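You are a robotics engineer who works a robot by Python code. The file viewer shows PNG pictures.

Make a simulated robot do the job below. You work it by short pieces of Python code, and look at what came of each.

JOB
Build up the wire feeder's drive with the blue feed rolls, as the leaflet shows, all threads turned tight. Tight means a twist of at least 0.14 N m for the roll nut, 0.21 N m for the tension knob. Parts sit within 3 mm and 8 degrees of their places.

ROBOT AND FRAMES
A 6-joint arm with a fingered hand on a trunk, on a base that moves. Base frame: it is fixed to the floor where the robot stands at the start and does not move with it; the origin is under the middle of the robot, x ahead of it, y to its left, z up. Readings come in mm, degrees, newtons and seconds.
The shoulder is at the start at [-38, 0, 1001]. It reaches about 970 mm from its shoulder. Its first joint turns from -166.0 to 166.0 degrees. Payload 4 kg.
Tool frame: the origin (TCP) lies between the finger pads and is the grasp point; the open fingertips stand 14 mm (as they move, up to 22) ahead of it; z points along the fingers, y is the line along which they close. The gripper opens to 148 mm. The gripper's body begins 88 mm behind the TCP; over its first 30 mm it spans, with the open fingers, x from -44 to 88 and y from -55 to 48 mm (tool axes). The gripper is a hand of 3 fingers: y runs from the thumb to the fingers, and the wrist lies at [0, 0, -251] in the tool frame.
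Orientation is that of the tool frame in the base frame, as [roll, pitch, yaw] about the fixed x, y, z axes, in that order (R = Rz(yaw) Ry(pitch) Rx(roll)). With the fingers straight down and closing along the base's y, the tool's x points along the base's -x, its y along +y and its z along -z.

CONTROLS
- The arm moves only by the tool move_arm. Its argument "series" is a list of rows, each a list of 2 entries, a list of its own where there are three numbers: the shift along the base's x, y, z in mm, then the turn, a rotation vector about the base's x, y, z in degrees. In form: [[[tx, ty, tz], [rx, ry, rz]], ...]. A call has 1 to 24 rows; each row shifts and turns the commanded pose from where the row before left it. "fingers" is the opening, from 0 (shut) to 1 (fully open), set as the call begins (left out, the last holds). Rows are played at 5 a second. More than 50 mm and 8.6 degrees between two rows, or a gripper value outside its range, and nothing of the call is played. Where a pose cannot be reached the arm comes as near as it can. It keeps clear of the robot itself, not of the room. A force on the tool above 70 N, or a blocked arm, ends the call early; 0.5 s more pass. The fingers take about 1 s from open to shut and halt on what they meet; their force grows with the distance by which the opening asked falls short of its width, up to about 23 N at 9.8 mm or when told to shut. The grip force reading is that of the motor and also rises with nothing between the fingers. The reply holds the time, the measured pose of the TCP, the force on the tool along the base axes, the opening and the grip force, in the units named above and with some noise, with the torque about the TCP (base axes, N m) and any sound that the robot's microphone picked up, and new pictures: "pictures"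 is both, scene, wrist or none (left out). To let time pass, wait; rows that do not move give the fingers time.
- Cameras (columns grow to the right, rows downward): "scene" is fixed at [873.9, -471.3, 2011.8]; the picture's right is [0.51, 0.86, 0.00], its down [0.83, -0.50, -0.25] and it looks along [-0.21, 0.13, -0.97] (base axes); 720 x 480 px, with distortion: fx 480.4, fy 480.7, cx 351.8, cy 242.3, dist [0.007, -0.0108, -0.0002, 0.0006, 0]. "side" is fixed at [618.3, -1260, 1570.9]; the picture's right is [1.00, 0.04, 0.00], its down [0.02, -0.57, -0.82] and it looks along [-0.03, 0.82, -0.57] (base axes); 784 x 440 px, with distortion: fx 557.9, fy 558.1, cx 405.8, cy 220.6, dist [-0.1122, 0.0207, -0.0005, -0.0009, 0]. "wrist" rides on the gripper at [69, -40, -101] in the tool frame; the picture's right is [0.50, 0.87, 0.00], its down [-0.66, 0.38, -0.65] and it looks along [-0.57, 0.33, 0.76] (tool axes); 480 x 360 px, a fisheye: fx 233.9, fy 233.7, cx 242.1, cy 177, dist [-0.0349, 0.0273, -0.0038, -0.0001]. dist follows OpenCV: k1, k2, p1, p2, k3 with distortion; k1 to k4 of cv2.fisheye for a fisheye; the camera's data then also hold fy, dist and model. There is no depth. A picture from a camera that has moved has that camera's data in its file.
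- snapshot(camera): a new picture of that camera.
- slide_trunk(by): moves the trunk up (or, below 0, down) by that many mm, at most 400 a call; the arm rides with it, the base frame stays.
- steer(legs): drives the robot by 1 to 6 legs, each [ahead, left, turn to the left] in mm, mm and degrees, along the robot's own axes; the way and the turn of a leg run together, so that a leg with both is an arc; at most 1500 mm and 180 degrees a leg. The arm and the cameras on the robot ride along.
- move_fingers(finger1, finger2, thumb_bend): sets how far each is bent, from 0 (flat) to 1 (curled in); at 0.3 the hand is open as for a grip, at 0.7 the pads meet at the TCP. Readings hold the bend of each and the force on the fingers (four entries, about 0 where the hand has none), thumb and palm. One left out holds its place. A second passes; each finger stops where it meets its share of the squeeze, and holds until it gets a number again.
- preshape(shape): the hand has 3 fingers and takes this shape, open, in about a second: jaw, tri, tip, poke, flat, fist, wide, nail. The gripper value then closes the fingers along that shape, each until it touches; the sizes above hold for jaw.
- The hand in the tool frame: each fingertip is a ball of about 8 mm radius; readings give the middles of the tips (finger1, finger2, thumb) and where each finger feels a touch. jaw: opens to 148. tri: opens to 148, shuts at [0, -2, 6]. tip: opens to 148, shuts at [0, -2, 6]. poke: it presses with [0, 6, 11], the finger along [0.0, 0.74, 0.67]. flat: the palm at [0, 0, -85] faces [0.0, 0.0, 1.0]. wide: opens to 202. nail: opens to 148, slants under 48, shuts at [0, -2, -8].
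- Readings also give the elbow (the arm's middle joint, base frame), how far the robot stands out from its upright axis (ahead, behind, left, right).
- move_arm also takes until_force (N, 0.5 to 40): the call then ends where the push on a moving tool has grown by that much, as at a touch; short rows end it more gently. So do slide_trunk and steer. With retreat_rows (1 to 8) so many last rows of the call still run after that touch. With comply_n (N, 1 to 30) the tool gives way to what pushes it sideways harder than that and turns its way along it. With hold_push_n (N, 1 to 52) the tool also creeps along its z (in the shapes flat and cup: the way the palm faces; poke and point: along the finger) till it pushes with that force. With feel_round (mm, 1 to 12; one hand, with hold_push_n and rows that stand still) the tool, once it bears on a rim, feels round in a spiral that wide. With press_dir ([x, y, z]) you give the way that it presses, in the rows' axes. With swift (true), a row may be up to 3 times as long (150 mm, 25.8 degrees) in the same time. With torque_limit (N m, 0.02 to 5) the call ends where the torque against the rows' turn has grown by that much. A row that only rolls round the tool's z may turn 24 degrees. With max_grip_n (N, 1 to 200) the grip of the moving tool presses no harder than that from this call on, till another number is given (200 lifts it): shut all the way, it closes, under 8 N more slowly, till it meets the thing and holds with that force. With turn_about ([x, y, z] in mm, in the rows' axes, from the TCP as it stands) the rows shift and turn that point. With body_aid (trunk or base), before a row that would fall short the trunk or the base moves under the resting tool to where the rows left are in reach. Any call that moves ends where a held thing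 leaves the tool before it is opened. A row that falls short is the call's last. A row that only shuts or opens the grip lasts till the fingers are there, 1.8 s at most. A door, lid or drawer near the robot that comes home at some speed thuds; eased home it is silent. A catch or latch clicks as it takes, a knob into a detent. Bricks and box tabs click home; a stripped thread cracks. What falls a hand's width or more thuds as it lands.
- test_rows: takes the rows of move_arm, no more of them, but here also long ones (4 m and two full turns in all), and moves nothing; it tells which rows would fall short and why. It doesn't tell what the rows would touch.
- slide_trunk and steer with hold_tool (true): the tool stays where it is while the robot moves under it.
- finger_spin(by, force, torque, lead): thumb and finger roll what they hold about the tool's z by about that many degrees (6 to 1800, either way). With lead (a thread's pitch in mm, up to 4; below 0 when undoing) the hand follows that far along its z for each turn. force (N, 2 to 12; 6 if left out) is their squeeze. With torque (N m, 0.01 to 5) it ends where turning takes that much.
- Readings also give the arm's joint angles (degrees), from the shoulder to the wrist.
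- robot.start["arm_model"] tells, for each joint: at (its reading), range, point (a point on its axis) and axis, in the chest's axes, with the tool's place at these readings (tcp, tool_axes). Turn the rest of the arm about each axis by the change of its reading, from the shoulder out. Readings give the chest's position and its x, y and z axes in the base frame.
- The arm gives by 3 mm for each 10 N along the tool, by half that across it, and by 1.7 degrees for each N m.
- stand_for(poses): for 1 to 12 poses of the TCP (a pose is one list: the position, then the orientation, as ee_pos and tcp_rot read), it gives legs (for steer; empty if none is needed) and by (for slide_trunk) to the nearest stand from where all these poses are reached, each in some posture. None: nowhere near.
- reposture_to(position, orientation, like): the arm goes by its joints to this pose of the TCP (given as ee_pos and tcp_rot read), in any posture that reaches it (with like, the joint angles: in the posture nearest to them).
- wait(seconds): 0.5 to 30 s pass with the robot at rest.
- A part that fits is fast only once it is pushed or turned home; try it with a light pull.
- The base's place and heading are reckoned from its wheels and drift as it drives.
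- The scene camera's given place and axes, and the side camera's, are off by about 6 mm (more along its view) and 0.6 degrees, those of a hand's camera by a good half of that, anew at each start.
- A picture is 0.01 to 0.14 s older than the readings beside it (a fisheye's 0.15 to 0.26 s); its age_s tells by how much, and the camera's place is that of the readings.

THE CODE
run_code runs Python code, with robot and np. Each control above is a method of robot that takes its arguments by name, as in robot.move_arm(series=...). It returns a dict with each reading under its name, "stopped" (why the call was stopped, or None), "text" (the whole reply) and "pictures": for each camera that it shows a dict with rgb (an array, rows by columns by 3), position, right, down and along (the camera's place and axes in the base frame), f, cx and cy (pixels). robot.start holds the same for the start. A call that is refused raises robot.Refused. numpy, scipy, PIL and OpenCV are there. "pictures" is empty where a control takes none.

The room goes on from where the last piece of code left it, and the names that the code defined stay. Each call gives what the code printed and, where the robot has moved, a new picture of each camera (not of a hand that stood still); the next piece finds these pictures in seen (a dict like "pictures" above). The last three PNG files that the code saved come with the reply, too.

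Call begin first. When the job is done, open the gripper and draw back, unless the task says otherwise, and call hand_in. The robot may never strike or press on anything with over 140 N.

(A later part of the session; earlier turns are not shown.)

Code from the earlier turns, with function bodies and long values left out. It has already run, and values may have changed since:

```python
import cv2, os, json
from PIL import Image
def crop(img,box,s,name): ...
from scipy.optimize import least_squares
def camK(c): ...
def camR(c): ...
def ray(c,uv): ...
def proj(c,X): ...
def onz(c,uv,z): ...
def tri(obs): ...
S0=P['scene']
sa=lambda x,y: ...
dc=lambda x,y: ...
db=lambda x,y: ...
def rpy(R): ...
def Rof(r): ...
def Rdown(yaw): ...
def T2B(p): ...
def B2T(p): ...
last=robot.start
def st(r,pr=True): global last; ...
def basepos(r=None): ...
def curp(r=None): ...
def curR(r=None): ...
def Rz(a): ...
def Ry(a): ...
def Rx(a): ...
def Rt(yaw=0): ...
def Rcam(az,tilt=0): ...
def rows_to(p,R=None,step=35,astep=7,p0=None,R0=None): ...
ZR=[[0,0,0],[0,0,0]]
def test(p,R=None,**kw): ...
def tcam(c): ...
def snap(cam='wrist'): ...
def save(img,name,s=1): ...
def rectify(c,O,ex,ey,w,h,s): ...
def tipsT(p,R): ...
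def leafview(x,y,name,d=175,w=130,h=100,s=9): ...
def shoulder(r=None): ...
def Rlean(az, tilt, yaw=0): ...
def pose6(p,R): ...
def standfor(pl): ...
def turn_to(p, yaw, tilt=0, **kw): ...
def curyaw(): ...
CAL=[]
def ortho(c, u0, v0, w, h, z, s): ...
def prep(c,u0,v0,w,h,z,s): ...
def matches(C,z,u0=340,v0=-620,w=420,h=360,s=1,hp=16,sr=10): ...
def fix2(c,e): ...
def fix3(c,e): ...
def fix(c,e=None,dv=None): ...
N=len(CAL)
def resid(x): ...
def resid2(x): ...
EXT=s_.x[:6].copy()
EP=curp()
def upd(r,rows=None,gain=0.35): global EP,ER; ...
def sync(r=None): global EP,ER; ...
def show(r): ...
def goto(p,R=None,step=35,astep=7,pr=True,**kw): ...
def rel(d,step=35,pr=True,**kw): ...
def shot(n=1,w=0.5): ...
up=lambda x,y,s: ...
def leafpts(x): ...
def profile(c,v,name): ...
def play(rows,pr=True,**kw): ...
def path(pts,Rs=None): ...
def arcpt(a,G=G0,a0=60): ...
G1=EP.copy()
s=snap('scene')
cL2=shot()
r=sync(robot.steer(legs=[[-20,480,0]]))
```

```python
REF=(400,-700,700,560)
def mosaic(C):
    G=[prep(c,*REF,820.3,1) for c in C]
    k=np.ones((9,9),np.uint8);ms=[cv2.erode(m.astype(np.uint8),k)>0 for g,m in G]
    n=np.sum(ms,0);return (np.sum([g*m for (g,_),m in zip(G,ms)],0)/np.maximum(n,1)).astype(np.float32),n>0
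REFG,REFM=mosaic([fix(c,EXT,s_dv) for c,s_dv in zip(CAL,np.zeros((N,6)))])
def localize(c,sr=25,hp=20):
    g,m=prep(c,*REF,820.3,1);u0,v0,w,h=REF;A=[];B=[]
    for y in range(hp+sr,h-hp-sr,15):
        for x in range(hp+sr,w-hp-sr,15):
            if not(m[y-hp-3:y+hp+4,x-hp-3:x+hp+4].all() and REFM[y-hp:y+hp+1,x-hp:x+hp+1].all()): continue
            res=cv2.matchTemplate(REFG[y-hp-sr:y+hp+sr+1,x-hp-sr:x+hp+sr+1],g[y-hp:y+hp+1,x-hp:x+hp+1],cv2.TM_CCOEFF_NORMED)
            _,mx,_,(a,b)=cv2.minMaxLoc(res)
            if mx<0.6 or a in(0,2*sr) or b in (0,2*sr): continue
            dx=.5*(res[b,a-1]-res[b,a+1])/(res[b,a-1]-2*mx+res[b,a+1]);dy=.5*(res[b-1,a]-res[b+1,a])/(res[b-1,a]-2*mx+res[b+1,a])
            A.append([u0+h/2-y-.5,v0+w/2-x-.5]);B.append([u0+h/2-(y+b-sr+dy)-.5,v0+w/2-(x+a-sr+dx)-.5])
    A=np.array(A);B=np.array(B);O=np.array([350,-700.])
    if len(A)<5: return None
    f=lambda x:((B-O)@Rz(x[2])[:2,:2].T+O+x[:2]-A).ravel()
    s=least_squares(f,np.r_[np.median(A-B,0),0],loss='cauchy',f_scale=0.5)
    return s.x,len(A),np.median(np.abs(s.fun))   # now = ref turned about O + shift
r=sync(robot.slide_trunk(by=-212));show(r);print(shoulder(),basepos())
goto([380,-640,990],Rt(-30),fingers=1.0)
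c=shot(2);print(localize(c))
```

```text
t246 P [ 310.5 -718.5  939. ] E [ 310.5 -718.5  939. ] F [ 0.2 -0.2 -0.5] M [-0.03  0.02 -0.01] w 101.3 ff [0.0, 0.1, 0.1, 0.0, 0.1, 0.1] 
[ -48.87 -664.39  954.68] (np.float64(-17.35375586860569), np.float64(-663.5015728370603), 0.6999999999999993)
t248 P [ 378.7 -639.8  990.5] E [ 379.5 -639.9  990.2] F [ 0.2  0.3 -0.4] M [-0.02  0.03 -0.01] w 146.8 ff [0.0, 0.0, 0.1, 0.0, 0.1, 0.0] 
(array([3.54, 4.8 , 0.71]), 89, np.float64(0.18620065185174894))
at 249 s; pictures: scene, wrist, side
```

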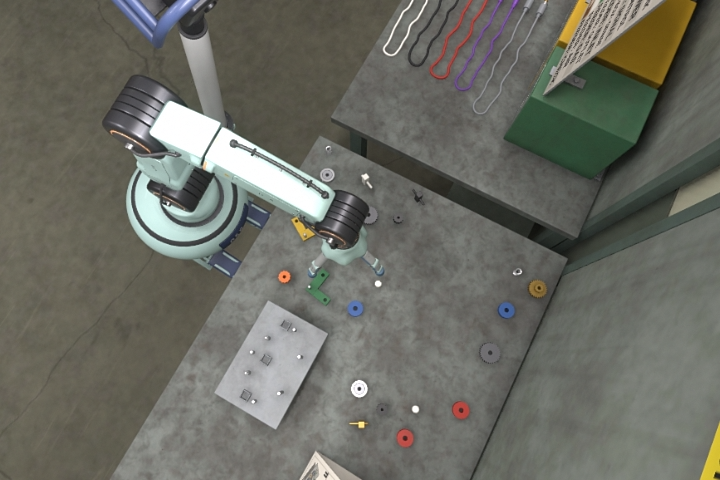

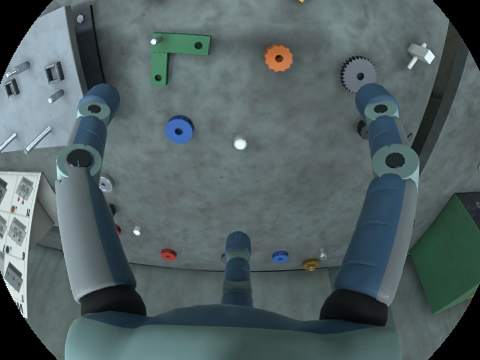

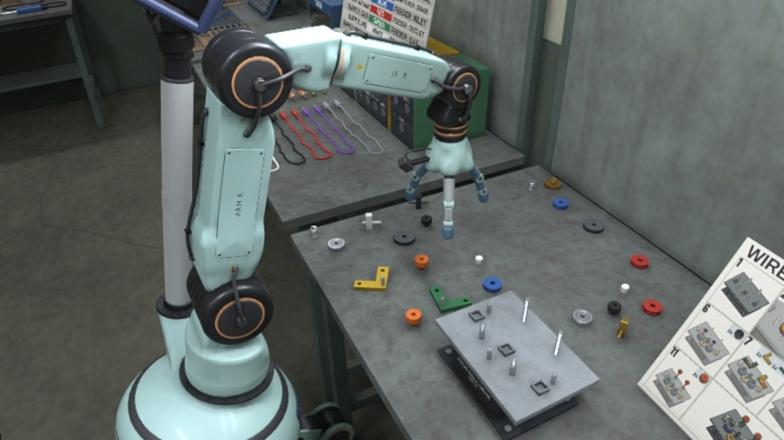

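```python
goto([300,-800,1060],Rt(-30))
t0=last['t'];r=sync(robot.steer(legs=[[0,-22,0],[105,0,0]]));show(r);print(shoulder(),basepos(),r['t']-t0,r['text'][:100])
goto([260,-1030,1060],Rt(-10))
goto([200,-1040,1000],Rcam(28,12));print(last['joint angles'])
r=st(robot.move_fingers(finger1=0.55))
cP=shot(2);profile(cP,basepos()[1],'a.png')
```

```text
t250 P [ 300.2 -798.1 1059.4] E [ 300.1 -799.3 1059.8] F [ 0.1 -0.5  0.9] M [0.01 0.04 0.03] w 146.8 ff [0.0, 0.1, 0.0, 0.0, 0.1, 0.1] 
t252 P [ 405.5 -819.9 1057.6] E [ 405.5 -819.9 1057.6] F [ 0.1 -0.5 -0.6] M [-0.01  0.02  0.02] w 146.8 ff [0.0, 0.0, 0.1, 0.1, 0.0, 0.1] 
[  57.07 -683.7   953.47] (np.float64(87.72381030084144), np.float64(-684.3120290527575), 0.8000000000000007) 1.9000000000000057 t: 252.1
ee_pos: [765.5, -500.7, 1057.6]
tcp_rot: [179.7, -0.1, -179.3]
wrist_force: [0.4, -0.4, -0.
t254 P [  261.1 -1028.7  1061.9] E [  260.4 -1029.5  1060.7] F [-0.7  0.3 -0.6] M [-0.03  0.02  0.01] w 146.8 ff [0.0, 0.0, 0.0, 0.1, 0.0, 0.1] 
t255 P [  215.6 -1039.1  1013.9] E [  215.6 -1039.1  1013.9] F [0.5 0.3 0. ] M [-0.02 -0.01 -0.01] w 146.8 ff [0.0, 0.1, 0.0, 0.0, 0.0, 0.0] STOP SHORT out of reach, approached as far as the arm can: row 3 (row 3: joint 6 at its end (1 is at the shoulder); short by 21.0 mm and 4.0 degrees)
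[82.2, -0.6, 0.0, 104.9, 21.1, 78.1, -172.6]
t 256.5 T [  215.45 -1039.25  1014.1 ] rot [175.3, 7.4, -154.1] F [0.3, -0.2, -0.9] M [-0.01, 0.02, 0.01] w 94.6 g 0.0 stop None
at 257 s; pictures: scene, wrist, side, a.png
```

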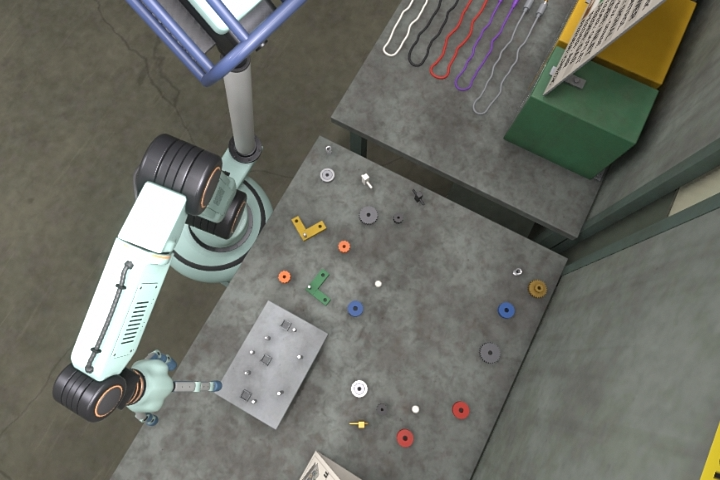

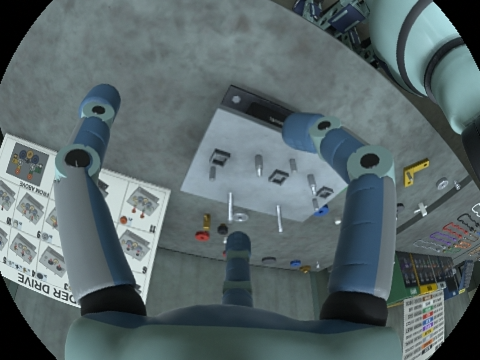

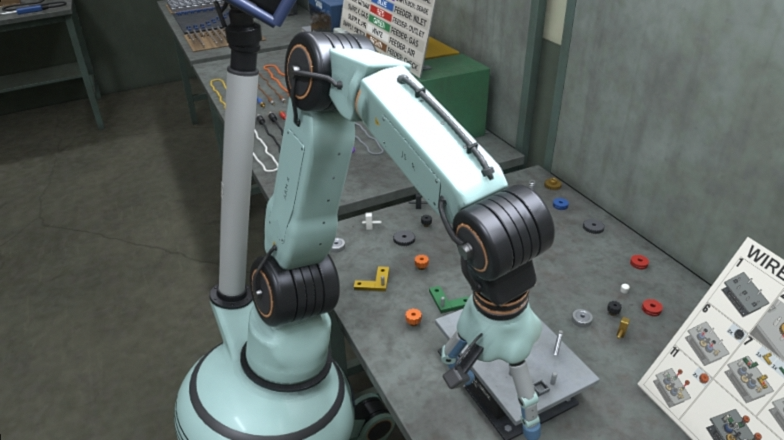

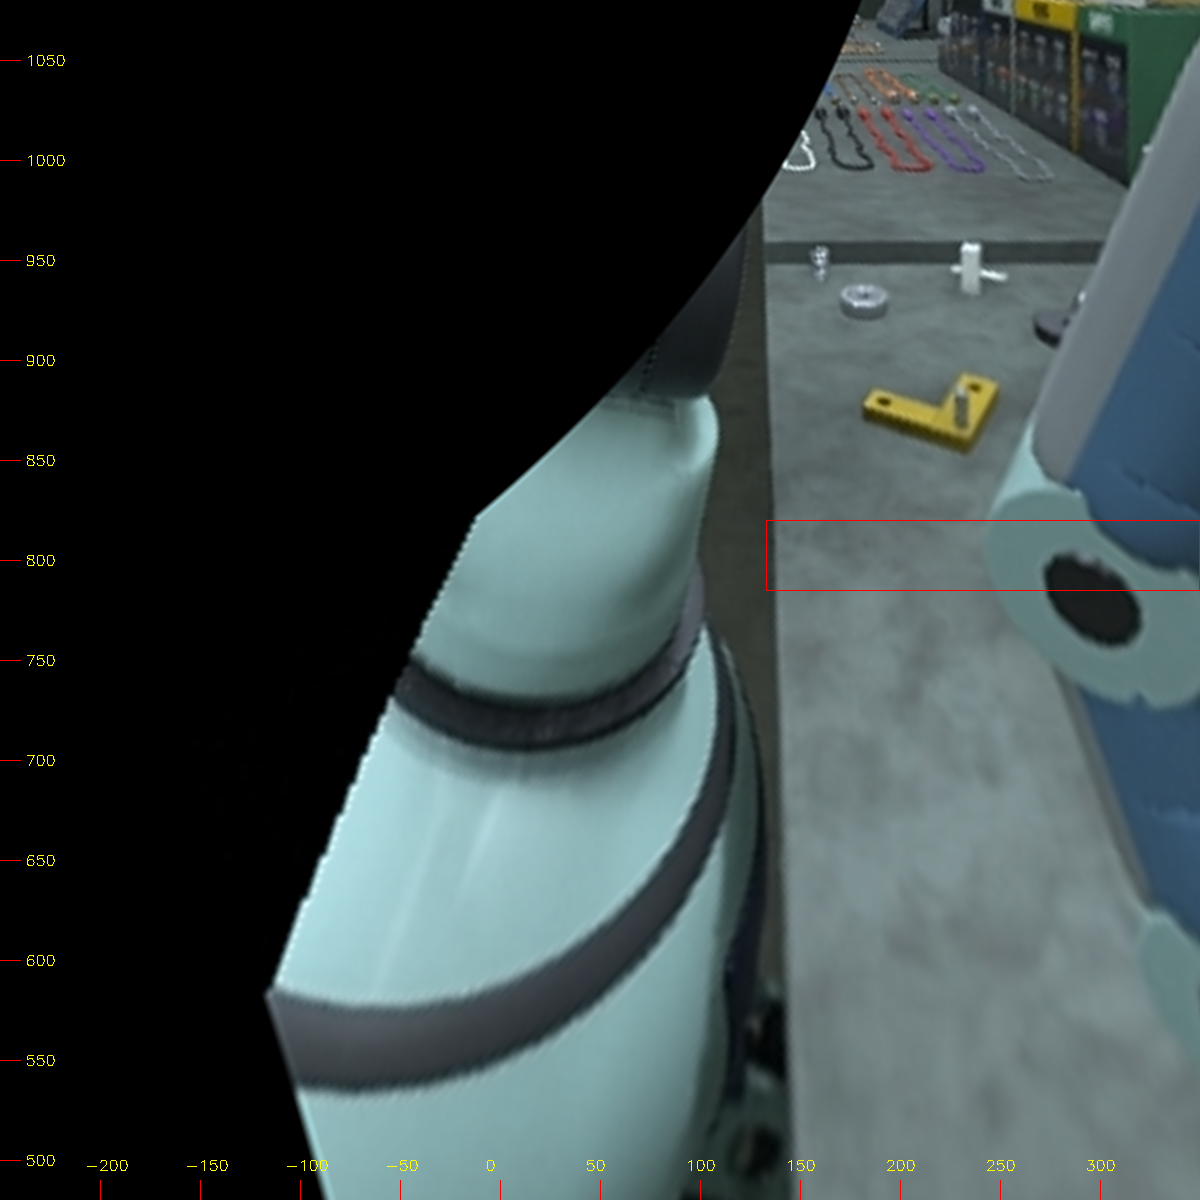

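```python
goto([300,-1000,1060],Rt(-30));sync(robot.preshape(shape='tri'))
goto([450,-700,1000],Rt(-30),fingers=1.0)
t0=last['t'];r=sync(robot.steer(legs=[[20,0,0]]));show(r);print(shoulder(),basepos(),r['t']-t0)
goto([380,-640,990],Rt(-30));c=shot(2);print(localize(c))
goto([690,-560,925],Rcam(10,8));cA=shot(3);print(last['joint angles'])
goto([700,-620,925],Rcam(45,8));cB=shot(3);print(last['joint angles'])
def grid(im,u0,v0,w,h,s,d=10):
    im=im.copy()
    for uu in np.arange(np.ceil((u0-h/2)/d)*d,u0+h/2,d):
        y=int(round((u0+h/2-uu)*s));cv2.line(im,(0,y),(8,y),(255,255,0),1)
        if uu%(2*d)==0: cv2.putText(im,'%d'%uu,(10,y+4),0,.4,(255,255,0))
    for vv in np.arange(np.ceil((v0-w/2)/d)*d,v0+w/2,d):
        x=int(round((v0+w/2-vv)*s));cv2.line(im,(x,0),(x,8),(255,255,0),1)
        if vv%(2*d)==0: cv2.putText(im,'%d'%vv,(x-18,22),0,.4,(255,255,0))
    return im
def og(c,u0,v0,w,h,z,s,d=10,gain=1.0):
    im=ortho(c,u0,v0,w,h,z,s)
    if gain!=1: im=np.clip(im*gain,0,255).astype(np.uint8)
    return grid(im,u0,v0,w,h,s,d)
save(np.vstack([og(c,780,-560,320,150,830,4,gain=1.3) for c in (cA,cB)]),'a.png')
```

```text
t258 P [ 299.5 -999.3 1059.4] E [ 299.8 -999.7 1059.8] F [-0.2 -0.6  0.1] M [-0.04  0.01 -0.01] w 89.8 ff [0.0, 0.0, 0.0, 0.0, 0.0, 0.0] 
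t262 P [ 449.5 -698.8 1000.6] E [ 449.8 -699.6 1000.2] F [0.2 0.6 0.6] M [0.01 0.   0.03] w 147.2 ff [0.1, 0.1, 0.0, 0.0, 0.1, 0.0] 
t263 P [ 467.  -699.9 1001. ] E [ 467.  -699.9 1001. ] F [-0.   0.1  0.1] M [-0.   -0.04  0.01] w 147.2 ff [0.0, 0.0, 0.0, 0.1, 0.0, 0.1] 
[  76.26 -683.05  953.19] (np.float64(113.96342036733698), np.float64(-682.1273406177014), 0.6999999999999993) 1.1999999999999886
t264 P [ 381.9 -638.4  990.2] E [ 380.7 -639.4  990.1] F [-0.5  0.4  0.8] M [ 0.01  0.01 -0.01] w 147.2 ff [0.0, 0.0, 0.1, 0.0, 0.1, 0.0] 
(array([4.04, 4.  , 0.79]), 88, np.float64(0.23087143343153116))
t267 P [ 691.  -558.2  924.1] E [ 690.4 -559.4  924.7] F [-0.4  0.1  0.4] M [ 0.02 -0.01  0.03] w 147.2 ff [0.1, 0.0, 0.0, 0.0, 0.0, 0.0] 
[-12.1, 23.7, 0.0, 71.0, -3.1, 65.1, -56.7]
t269 P [ 701.2 -619.9  925.5] E [ 700.4 -620.   925.2] F [-0.2  0.9  0.1] M [-0.03  0.01  0.01] w 147.2 ff [0.1, 0.1, 0.1, 0.0, 0.1, 0.0] 
[-3.5, 24.9, 0.0, 68.4, 4.9, 68.2, -102.4]
at 269 s; pictures: scene, wrist, side, a.png
```

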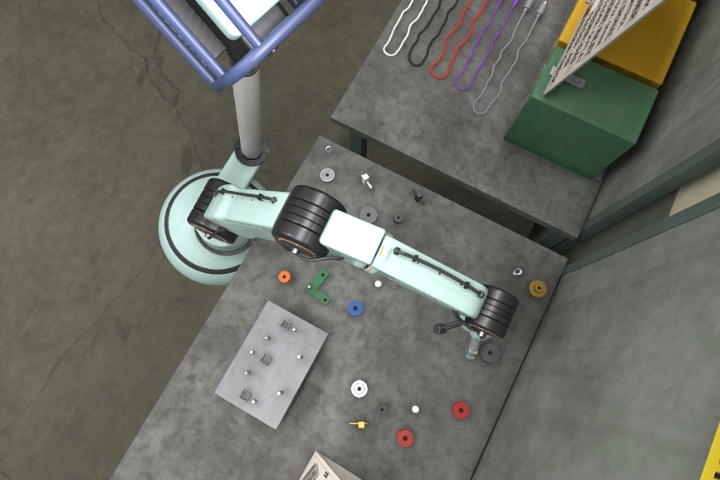

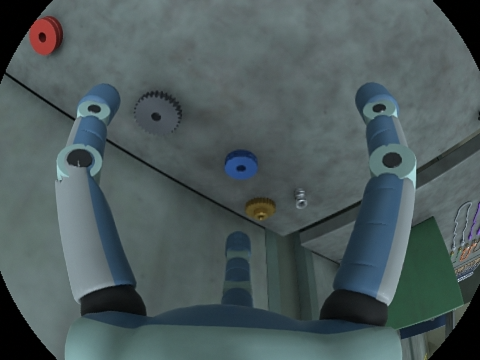

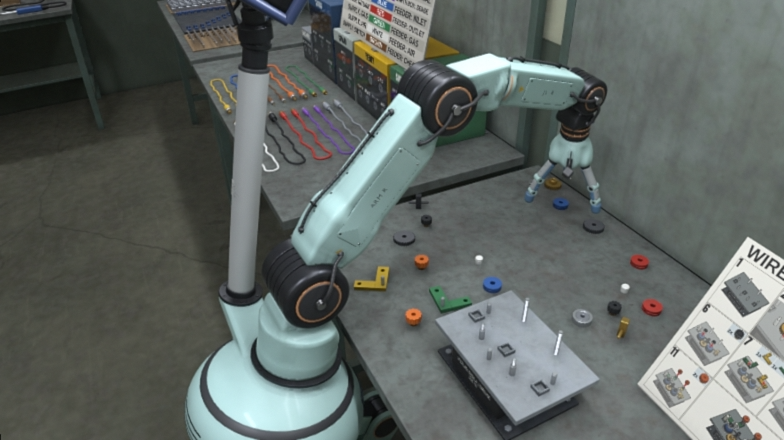

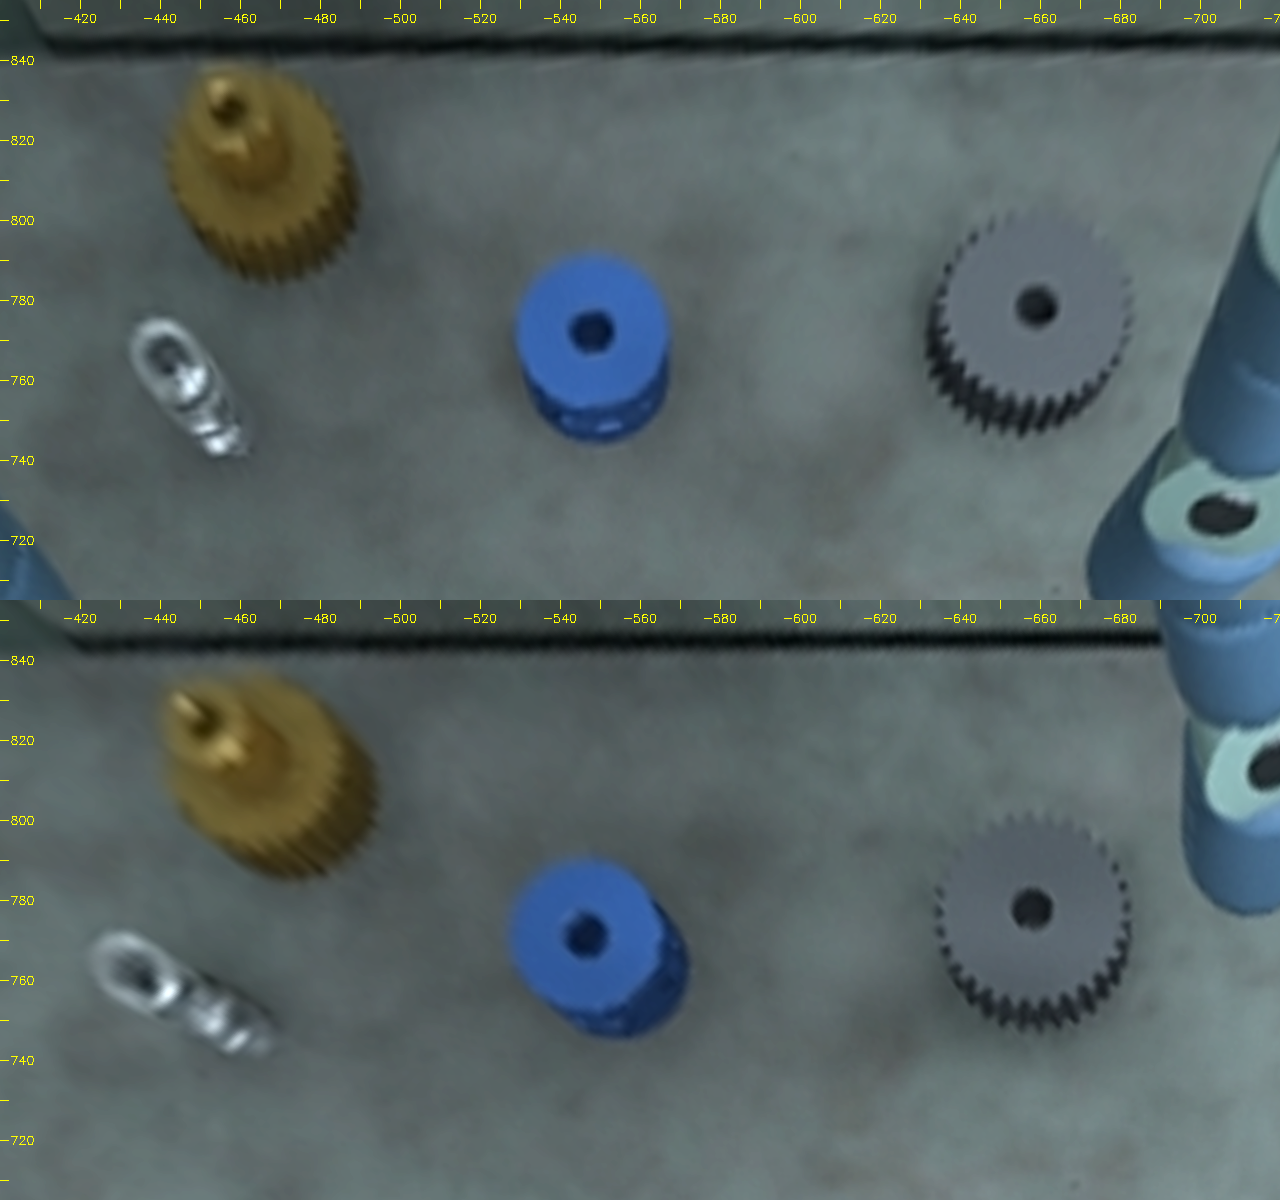

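```python
def o2w(x,y,u0,v0,w,h,z,s): return np.array([u0+h/2-(y+.5)/s,v0+w/2-(x+.5)/s,z])
G_=(780,-560,320,150,830,4)
FAR={}
for n,a,b in [('gear2',(1037,306),(1032,309)),('blue2',(592,331),(586,335)),('pinion',(228,106),(202,116)),('spring2',(162,353),(127,366))]:
    X,e=tri([(cA,proj(cA,o2w(*a,*G_))),(cB,proj(cB,o2w(*b,*G_)))]);FAR[n]=X;print(n,X,e)
def lean_to(p,tilt,yaw):
    s=shoulder();return Rlean(np.degrees(np.arctan2(p[1]-s[1],p[0]-s[0])),tilt,yaw)
for n,z in (('gear2',835),('blue2',836),('spring2',845),('pinion',836)):
    p=np.r_[FAR[n][:2],z]
    for tl in (0,2,4,6,10,12,14,16):
        t=test(p,lean_to(p,tl,-90))
        if t.startswith('every'): print(n,tl,'ok');break
for b in (0.6,0.75,0.8,0.85,0.9,1.0):
    r=robot.move_fingers(thumb_bend=b);r=robot.wait(seconds=0.5);print(b,r['fingertips'][2],r['bend'])
for b in (0.5,0.55,0.6,0.65):
    r=robot.move_fingers(finger1=b,finger2=b);r=robot.wait(seconds=0.5);print(b,r['fingertips'],r['bend'],r['finger forces'])
st(r)
```

```text
gear2 [ 776.13 -658.37  832.11] [0.1, 0.1]
blue2 [ 769.26 -548.55  832.78] [0.2, 0.2]
pinion [ 814.93 -463.87  840.61] [0.1, 0.1]
spring2 [ 753.63 -450.78  844.  ] [0.2, 0.2]
gear2 0 ok
blue2 0 ok
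spring2 2 ok
pinion 14 ok
0.6 [-0.4, -30.0, 8.2] [0.3, 0.3, 0.6]
0.75 [0.3, 0.7, 1.4] [0.3, 0.3, 0.75]
0.8 [0.4, 8.3, -5.2] [0.3, 0.3, 0.8]
0.85 [0.3, 15.3, -12.8] [0.3, 0.3, 0.85]
0.9 [-0.1, 21.2, -24.3] [0.3, 0.3, 0.93]
1.0 [0.5, 26.9, -42.2] [0.3, 0.3, 1.0]
0.5 [[39.9, 22.3, 6.8], [-40.6, 23.4, 5.9], [0.0, 28.1, -39.9]] [0.49, 0.49, 1.0] [0.0, 0.1, 0.1, 0.0, 0.0, 0.0]
0.55 [[31.0, 17.5, 5.8], [-31.6, 17.7, 5.9], [0.0, 27.7, -39.0]] [0.55, 0.55, 1.0] [0.0, 0.0, 0.1, 0.0, 0.0, 0.0]
0.6 [[22.9, 13.4, 5.8], [-23.3, 13.0, 6.2], [0.0, 27.7, -39.0]] [0.6, 0.6, 1.0] [0.0, 0.0, 0.0, 0.1, 0.1, 0.0]
0.65 [[15.2, 7.8, 5.7], [-14.3, 8.7, 6.0], [0.0, 27.7, -39.0]] [0.65, 0.65, 1.0] [0.0, 0.1, 0.0, 0.0, 0.0, 0.1]
t 285.0 T [ 699.98 -618.44  924.6 ] rot [176.0, 7.2, -134.9] F [0.7, 0.0, 0.1] M [0.0, 0.03, 0.04] w 36.3 g 0.1 stop None
at 285 s; pictures: scene, wrist, side
```

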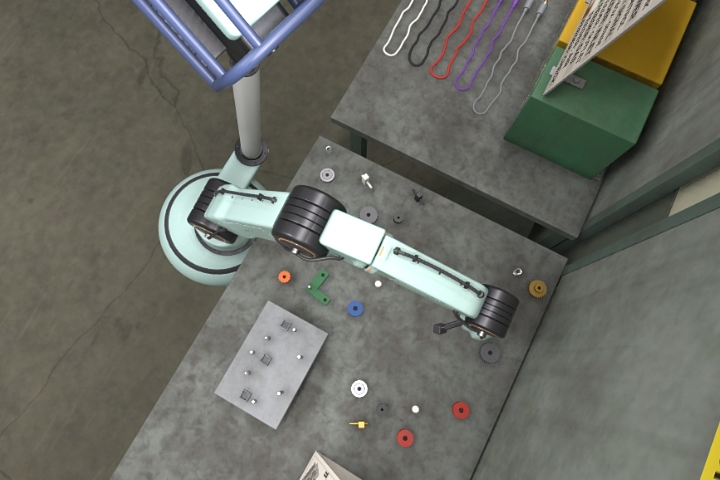

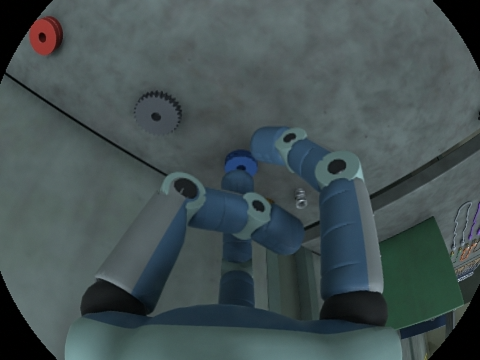

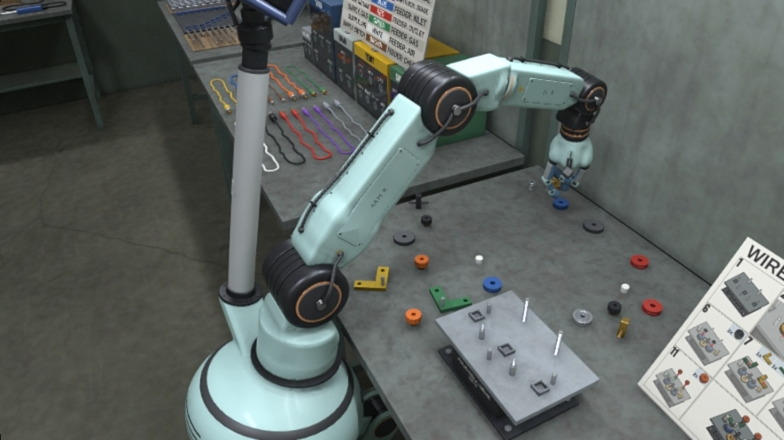

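```python
def circ(im,c,X,r,col=(255,0,0),s=1,off=(0,0),R=None):
    a=np.linspace(0,2*np.pi,40);Q=np.c_[np.cos(a),np.sin(a),0*a]*r
    if R is not None: Q=Q@R.T
    uv=(proj(c,np.array(X)+Q)+.5-np.array(off))*s-.5
    cv2.polylines(im,[np.round(uv*16).astype(np.int32)],False,col,1,cv2.LINE_AA,4)
def zoom(c,cs=(),box=(150,50,330,230),s=5,gain=1.0):
    x0,y0,x1,y1=box;im=cv2.resize(c['rgb'][y0:y1,x0:x1],None,fx=s,fy=s,interpolation=cv2.INTER_CUBIC)
    if gain!=1: im=np.clip(im*gain,0,255).astype(np.uint8)
    for k in cs: circ(im,c,k[0],k[1],k[2] if len(k)>2 else (255,0,0),s,(x0,y0),k[3] if len(k)>3 else None)
    return im
sync(robot.preshape(shape='tip'))
p=FAR['gear2']
goto([p[0]-20,p[1],890],Rt(-90),fingers=0.45)
goto([p[0],p[1],856],Rt(-90),step=15)
c=shot(2);print(last['joint angles'])
save(np.hstack([og(c,p[0],p[1],90,90,831,8,gain=1.3),zoom(c,[(np.r_[p[:2],831],24.5),(np.r_[p[:2],831],5)],s=4,gain=1.3)]),'a.png')
```

```text
t290 P [ 757.5 -660.5  889.7] E [ 756.6 -659.1  889.9] F [-0.2  0.   0.4] M [-0.02  0.03 -0.01] w 66.4 ff [0.0, 0.0, 0.0, 0.1, 0.0, 0.0] 
t290 P [ 775.6 -660.8  855.1] E [ 776.  -659.2  855.7] F [-0.4  0.  -1.2] M [-0.   -0.02 -0.03] w 66.4 ff [0.0, 0.0, 0.0, 0.0, 0.0, 0.0] 
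[-1.4, 51.1, 0.0, 29.7, -0.3, 86.7, 1.9]
at 291 s; pictures: scene, wrist, side, a.png
```

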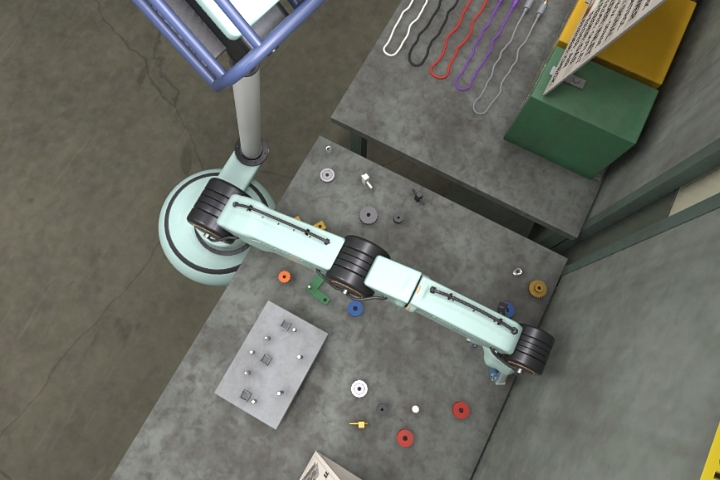

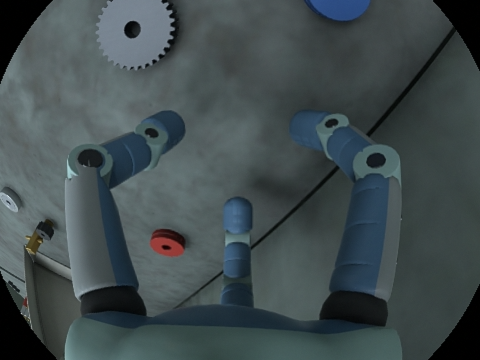

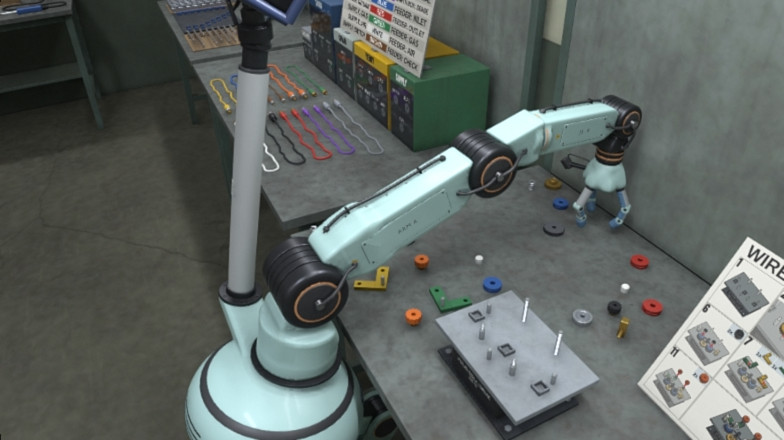

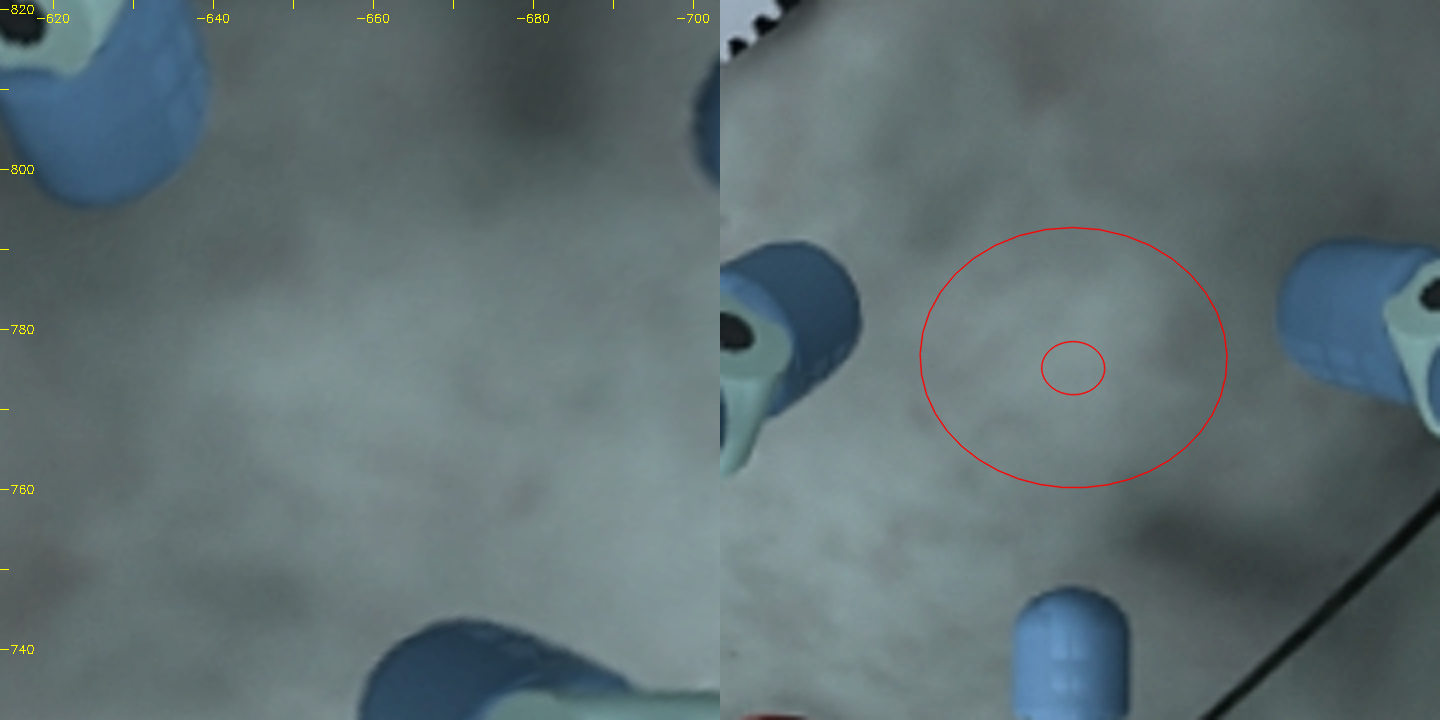

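```python
print(last['text']);print(shoulder())
print('gear now',onz(c,(133,30),831),'blue',onz(c,(338,-8),832))
print(FAR['gear2'],p)
s=snap('side');s2=snap('scene')
crop(s['rgb'],(500,150,680,290),6,'a.png')
print(onz(s,(553,228),831),onz(s,(594,226),831))
```

```text
t: 291.1
ee_pos: [1003.6, -175.6, 855.2]
tcp_rot: [-180.0, 0.0, 120.7]
wrist_force: [0.0, 0.3, -0.8]
mean force: [0.11, -0.15, 0.4]
ft_torque: [-0.03, 0.01, 0.0]
gripper_width: 66.4
grip_force: 0.0
shape: tip
bend: [0.52, 0.52, 0.52]
finger forces: [0.1, 0.0, 0.0, 0.0, 0.0, 0.0]
fingertips: [[34.8, 20.9, 5.9], [-35.8, 20.9, 6.0], [-0.2, -41.9, 6.3]]
joint angles: [-1.4, 51.1, 0.0, 29.7, -0.3, 86.7, 1.9]
elbow: [708.2, -363.9, 1087.4]
trunk travel left (down, up): [-105.0, 212.0]
robot x, y, heading: [444.6, -529.8, 31.2]
stands out: [715.0, 318.0, 353.0, 260.0]
chest position: [387.6, -564.9, 959.6]
chest axes: [[0.8359, 0.5054, -0.2138], [-0.5174, 0.8557, 0.0], [0.183, 0.1106, 0.9769]]
[  76.56 -683.12  953.19]
gear now [ 689.2  -621.64  831.  ] blue [ 772.31 -549.58  832.  ]
[ 776.13 -658.37  832.11] [ 776.13 -658.37  832.11]
[ 684.46 -644.53  831.  ] [ 775.42 -684.53  831.  ]
at 291 s; pictures: a.png
```

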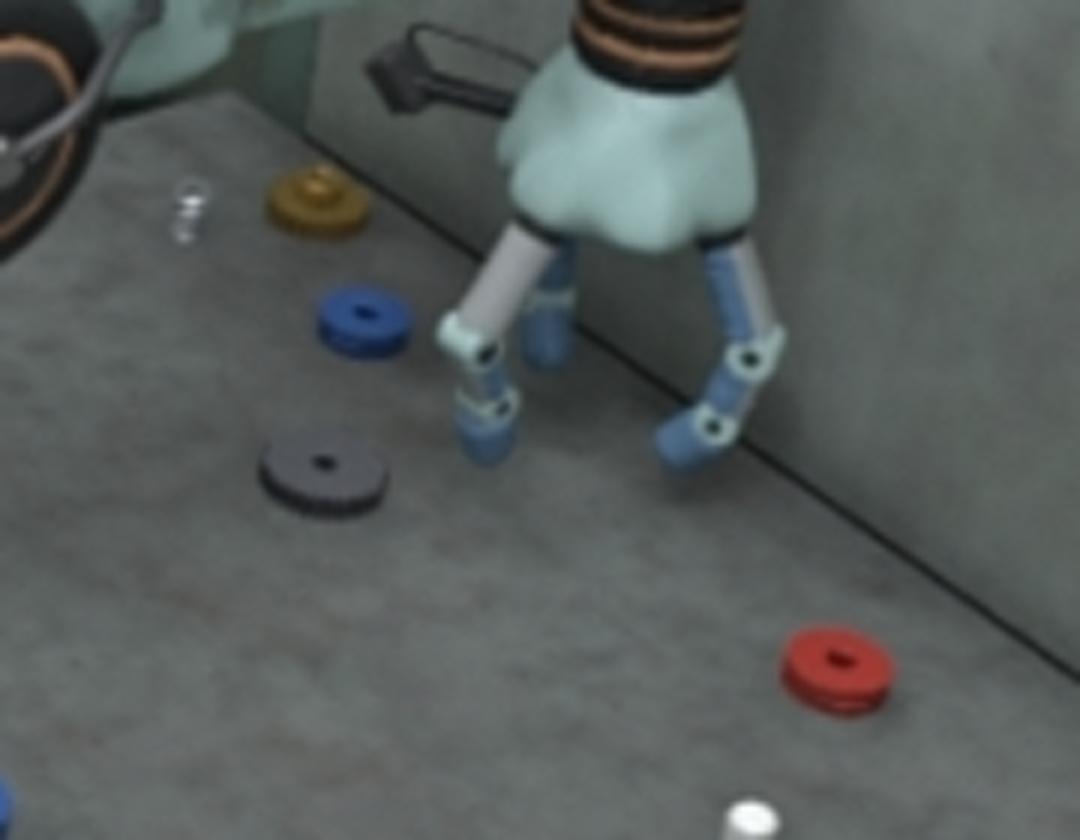

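```python
LOG=[]
KEYS=('t:','ee_pos','tcp_rot','wrist_force','ft_torque','gripper_width','grip_force','shape','bend','finger forces','fingertips','joint angles','elbow','trunk travel','robot x','stands out','chest ','mean force')
def extra(r): return [l[:260] for l in r['text'].split('\n') if not l.startswith(KEYS)]
def st(r,pr=True):
    global last
    last=r;LOG.append(r['text'])
    if pr: show(r)
    elif extra(r) and not r['stopped']: print('  >>',extra(r))
    return r
def show(r):
    print('t%.0f'%r['t'],'P',curp(r).round(1),'E',EP.round(1),'F',B2T(r.get('mean force',r['wrist_force'])).round(1),'M',B2T(r['ft_torque']).round(2),'w',r['gripper_width'],'ff',r['finger forces'],extra(r) if r['stopped'] else '')
from scipy.ndimage import map_coordinates
def edge_score(c,X,r,sign=0,d=0.7,arc=None,R=None,n=72):
    a=np.linspace(0,2*np.pi,n,endpoint=False) if arc is None else np.radians(np.linspace(*arc,n))
    Q=np.c_[np.cos(a),np.sin(a),0*a]
    if R is not None: Q=Q@R.T
    if '_f' not in c: c['_f']=cv2.GaussianBlur(c['rgb'].astype(np.float32),(0,0),0.5)
    v=[]
    for rr in (r-d,r+d):
        uv=proj(c,X+Q*rr);v.append(np.array([map_coordinates(c['_f'][...,k],[uv[:,1],uv[:,0]],order=1,mode='nearest') for k in range(3)]))
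    g=(v[1]-v[0])
    e=np.linalg.norm(g,axis=0) if sign==0 else sign*g.sum(0)/1.7
    return np.mean(np.sign(e)*np.sqrt(np.abs(e)))
def fitc(c,X,rs,rng=5,R=None):
    # rs: list of (radius, sign, dz)
    X=np.array(X,float);B=np.eye(3) if R is None else R
    f=lambda d:sum(edge_score(c,X+B@np.r_[d,k[2] if len(k)>2 else 0],k[0],k[1],R=R) for k in rs)
    best=np.zeros(2)
    for stp,n in ((0.8,int(rng/0.8)),(0.25,3),(0.08,3)):
        cand=[best+np.array([i,j])*stp for i in range(-n,n+1) for j in range(-n,n+1)]
        sc=[f(d) for d in cand];best=cand[int(np.argmax(sc))]
    return X+B@np.r_[best,0],round(max(sc),2)
def radprof(c,X,r0,r1,sign=0):
    rr=np.arange(r0,r1,0.1);s=np.array([edge_score(c,X,r,sign,d=0.5) for r in rr])
    return [(round(rr[i],1),round(s[i],1)) for i in range(1,len(s)-1) if s[i]>s[i-1] and s[i]>=s[i+1] and s[i]>0.6*s.max()]
c0=c
p=np.array([689.2,-621.6,831])
rel([0,0,20]);goto([p[0],p[1],876]);goto([p[0],p[1],856],step=10)
c=shot(2)
X0,s0=fitc(c0,p,[(5,1)]);X1,s1=fitc(c,p,[(5,1)]);print(X0,s0,X1,s1,tri([(c0,proj(c0,X0)),(c,proj(c,X1))]),radprof(c,X1,3,28))
save(np.hstack([og(c,p[0],p[1],90,90,831,8,gain=1.3),zoom(c,[(X1,24.5),(X1,5)],s=4,gain=1.3)]),'a.png')
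```

```text
>> ["joints allow a turn about the tool's z of: [170.0, -170.0]"]
t292 P [ 774.9 -659.9  874.7] E [ 775.6 -659.5  875.3] F [-0.8 -0.2 -0.5] M [-0.03 -0.01 -0.01] w 66.4 ff [0.0, 0.1, 0.0, 0.0, 0.0, 0.0] 
  >> ["joints allow a turn about the tool's z of: [160.0, -170.0]"]
t293 P [ 691.1 -621.9  876.5] E [ 689.9 -621.7  876.2] F [-0.   0.1  0.1] M [-0.01  0.01 -0.02] w 66.4 ff [0.0, 0.0, 0.0, 0.2, 0.0, 0.0] 
  >> ["joints allow a turn about the tool's z of: [160.0, -170.0]"]
t294 P [ 689.1 -621.7  856.2] E [ 689.2 -621.6  856.1] F [-0.   0.6  0.5] M [ 0.02 -0.01  0.04] w 66.4 ff [0.0, 0.1, 0.0, 0.0, 0.1, 0.1] 
[ 688.32 -621.51  831.  ] 13.46 [ 687.35 -621.52  831.  ] 9.45 (array([ 687.74, -622.  ,  829.79]), [0.2, 0.2]) [(np.float64(5.0), np.float32(8.3))]
at 294 s; pictures: scene, wrist, side, a.png
```

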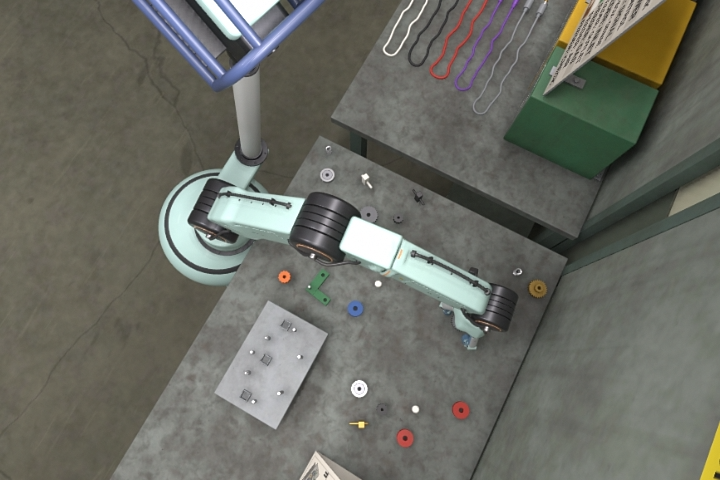

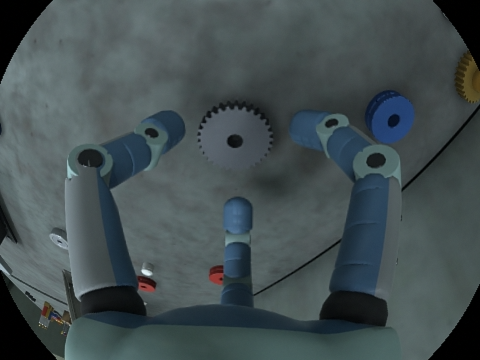

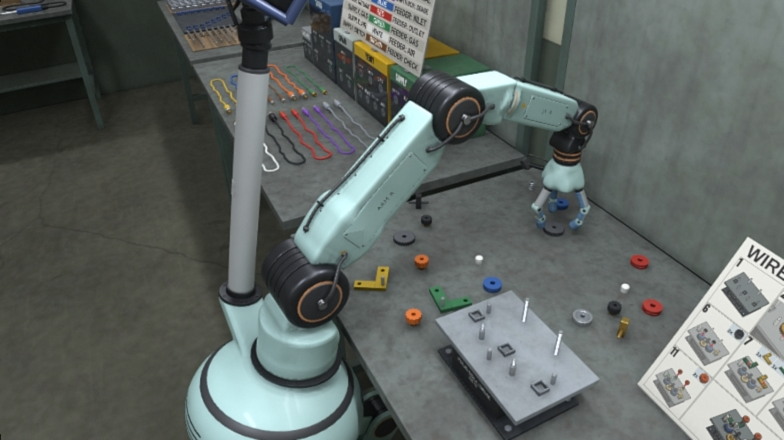

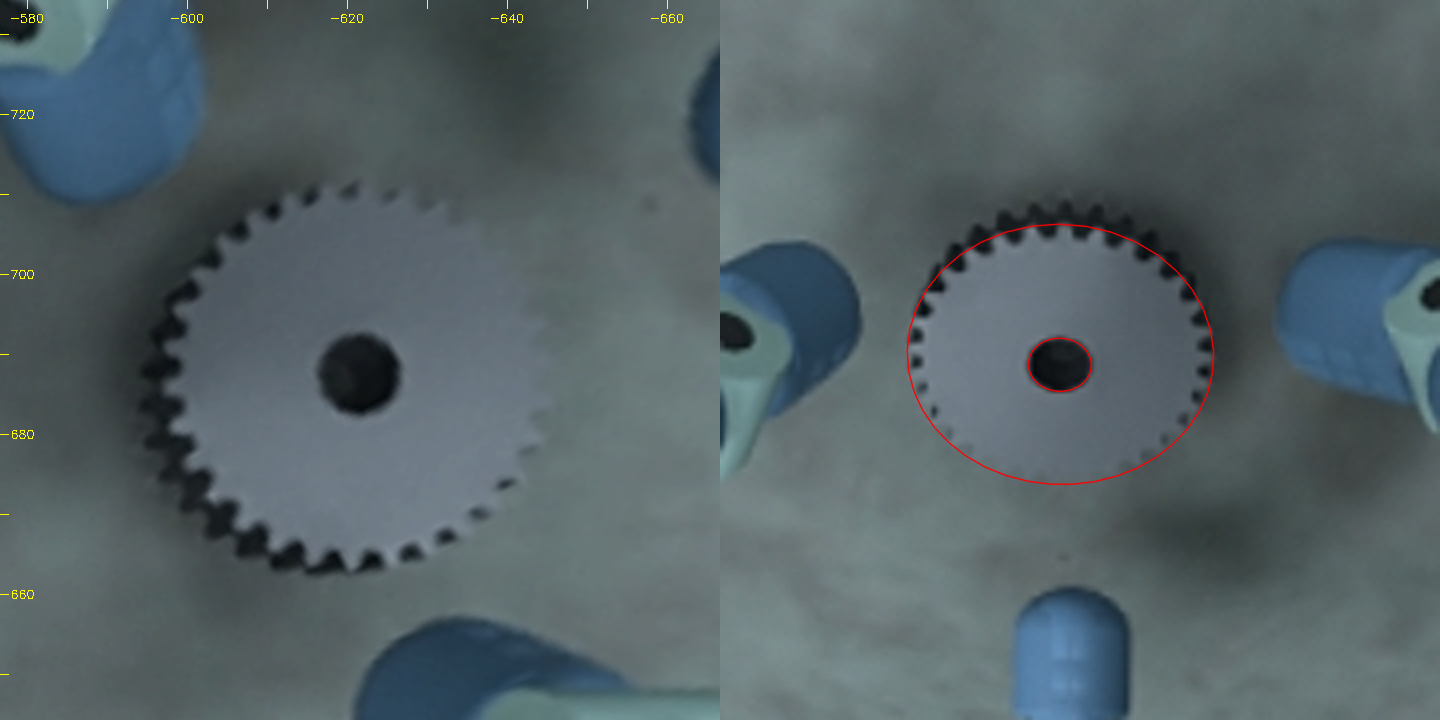

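```python
KEYS=KEYS+('joints allow',)
def down(dz,f=2.5,s=1.5,pr=True,**kw):
    n=int(np.ceil(dz/s));return play([[[0,0,-dz/n],[0,0,0]]]*n,pr=pr,until_force=f,**kw)
def grip(f=12,pr=True):
    r=play([ZR],pr=False,fingers=0.0,max_grip_n=f);r=st(robot.wait(seconds=0.7),False)
    if pr: print('grip w',r['gripper_width'],'g',r['grip_force'],'ff',r['finger forces'],'tips',r['fingertips'],'F',B2T(r['mean force']).round(1))
    return r
goto([687.6,-621.8,842],step=8)
r=down(10)
r=rel([0,0,0.5])
r=grip(14)
r=rel([0,0,24],step=8)
c=shot(2);print(last['fingertips'],last['finger forces'])
def toolpt(c,z,xy=(0,0)): return c['p']+c['R']@np.array([xy[0],xy[1],z])
def intool(c,X): return c['R'].T@(X-c['p'])
X,s=fitc(c,toolpt(c,5.5),[(5,1)]);print(intool(c,X),s)
save(zoom(c,[(X,24),(X,5)],gain=1.3),'a.png')
```

```text
t295 P [ 687.3 -622.9  841.3] E [ 687.5 -622.2  841.8] F [ 0.3 -0.8  0.6] M [0.02 0.03 0.01] w 66.4 ff [0.1, 0.1, 0.0, 0.1, 0.1, 0.2] 
t297 P [ 688.4 -621.2  835.8] E [ 687.5 -622.2  835.8] F [ 0.3 -0.5  1.3] M [-0.   -0.02  0.  ] w 66.5 ff [0.2, 0.2, 0.0, 0.0, 0.1, 0.1] ["stopped in row 7: the force on the tool changed by as much as was asked; the commanded pose now lies on the row's line, as far along as the tool got"]
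t298 P [ 687.7 -622.   834.9] E [ 687.5 -622.1  835.8] F [ 0.7 -0.4 -0.1] M [-0.01 -0.01 -0.02] w 66.5 ff [0.1, 0.2, 0.0, 0.1, 0.0, 0.0] 
  >> ['touch: [[18.9, 10.8, 6.2], [-19.6, 11.2, 5.1], [0.2, -22.9, 5.1]]']
  >> ['touch: [[19.6, 11.4, 5.9], [-20.0, 11.2, 5.1], [-0.2, -23.4, 5.6]]']
grip w 42.8 g 13.9 ff [12.1, 12.0, 0.0, 0.1, 11.4, 0.0] tips [[24.4, 13.4, 5.4], [-24.0, 13.6, 5.3], [-0.4, -29.4, 5.4]] F [ 0.4 -0.4 -0.1]
  >> ['touch: [[18.7, 11.9, 4.4], [-19.9, 11.2, 4.4], [-0.4, -23.3, 4.4]]']
t301 P [ 686.  -621.2  859.4] E [ 687.  -621.8  859.4] F [ 0.3  0.5 -0.6] M [-0.01 -0.01 -0.01] w 42.2 ff [12.2, 12.4, 0.0, 0.0, 11.2, 0.1] 
  >> ['touch: [[19.0, 12.4, 5.5], [-19.6, 12.2, 4.4], [-0.3, -23.6, 5.4]]']
[[24.5, 14.2, 5.7], [-24.1, 13.9, 5.6], [-0.4, -29.4, 5.4]] [12.6, 12.6, 0.0, 0.1, 11.0, 0.0]
[-0.63 -0.25  5.5 ] 8.04
at 302 s; pictures: scene, wrist, side, a.png
```

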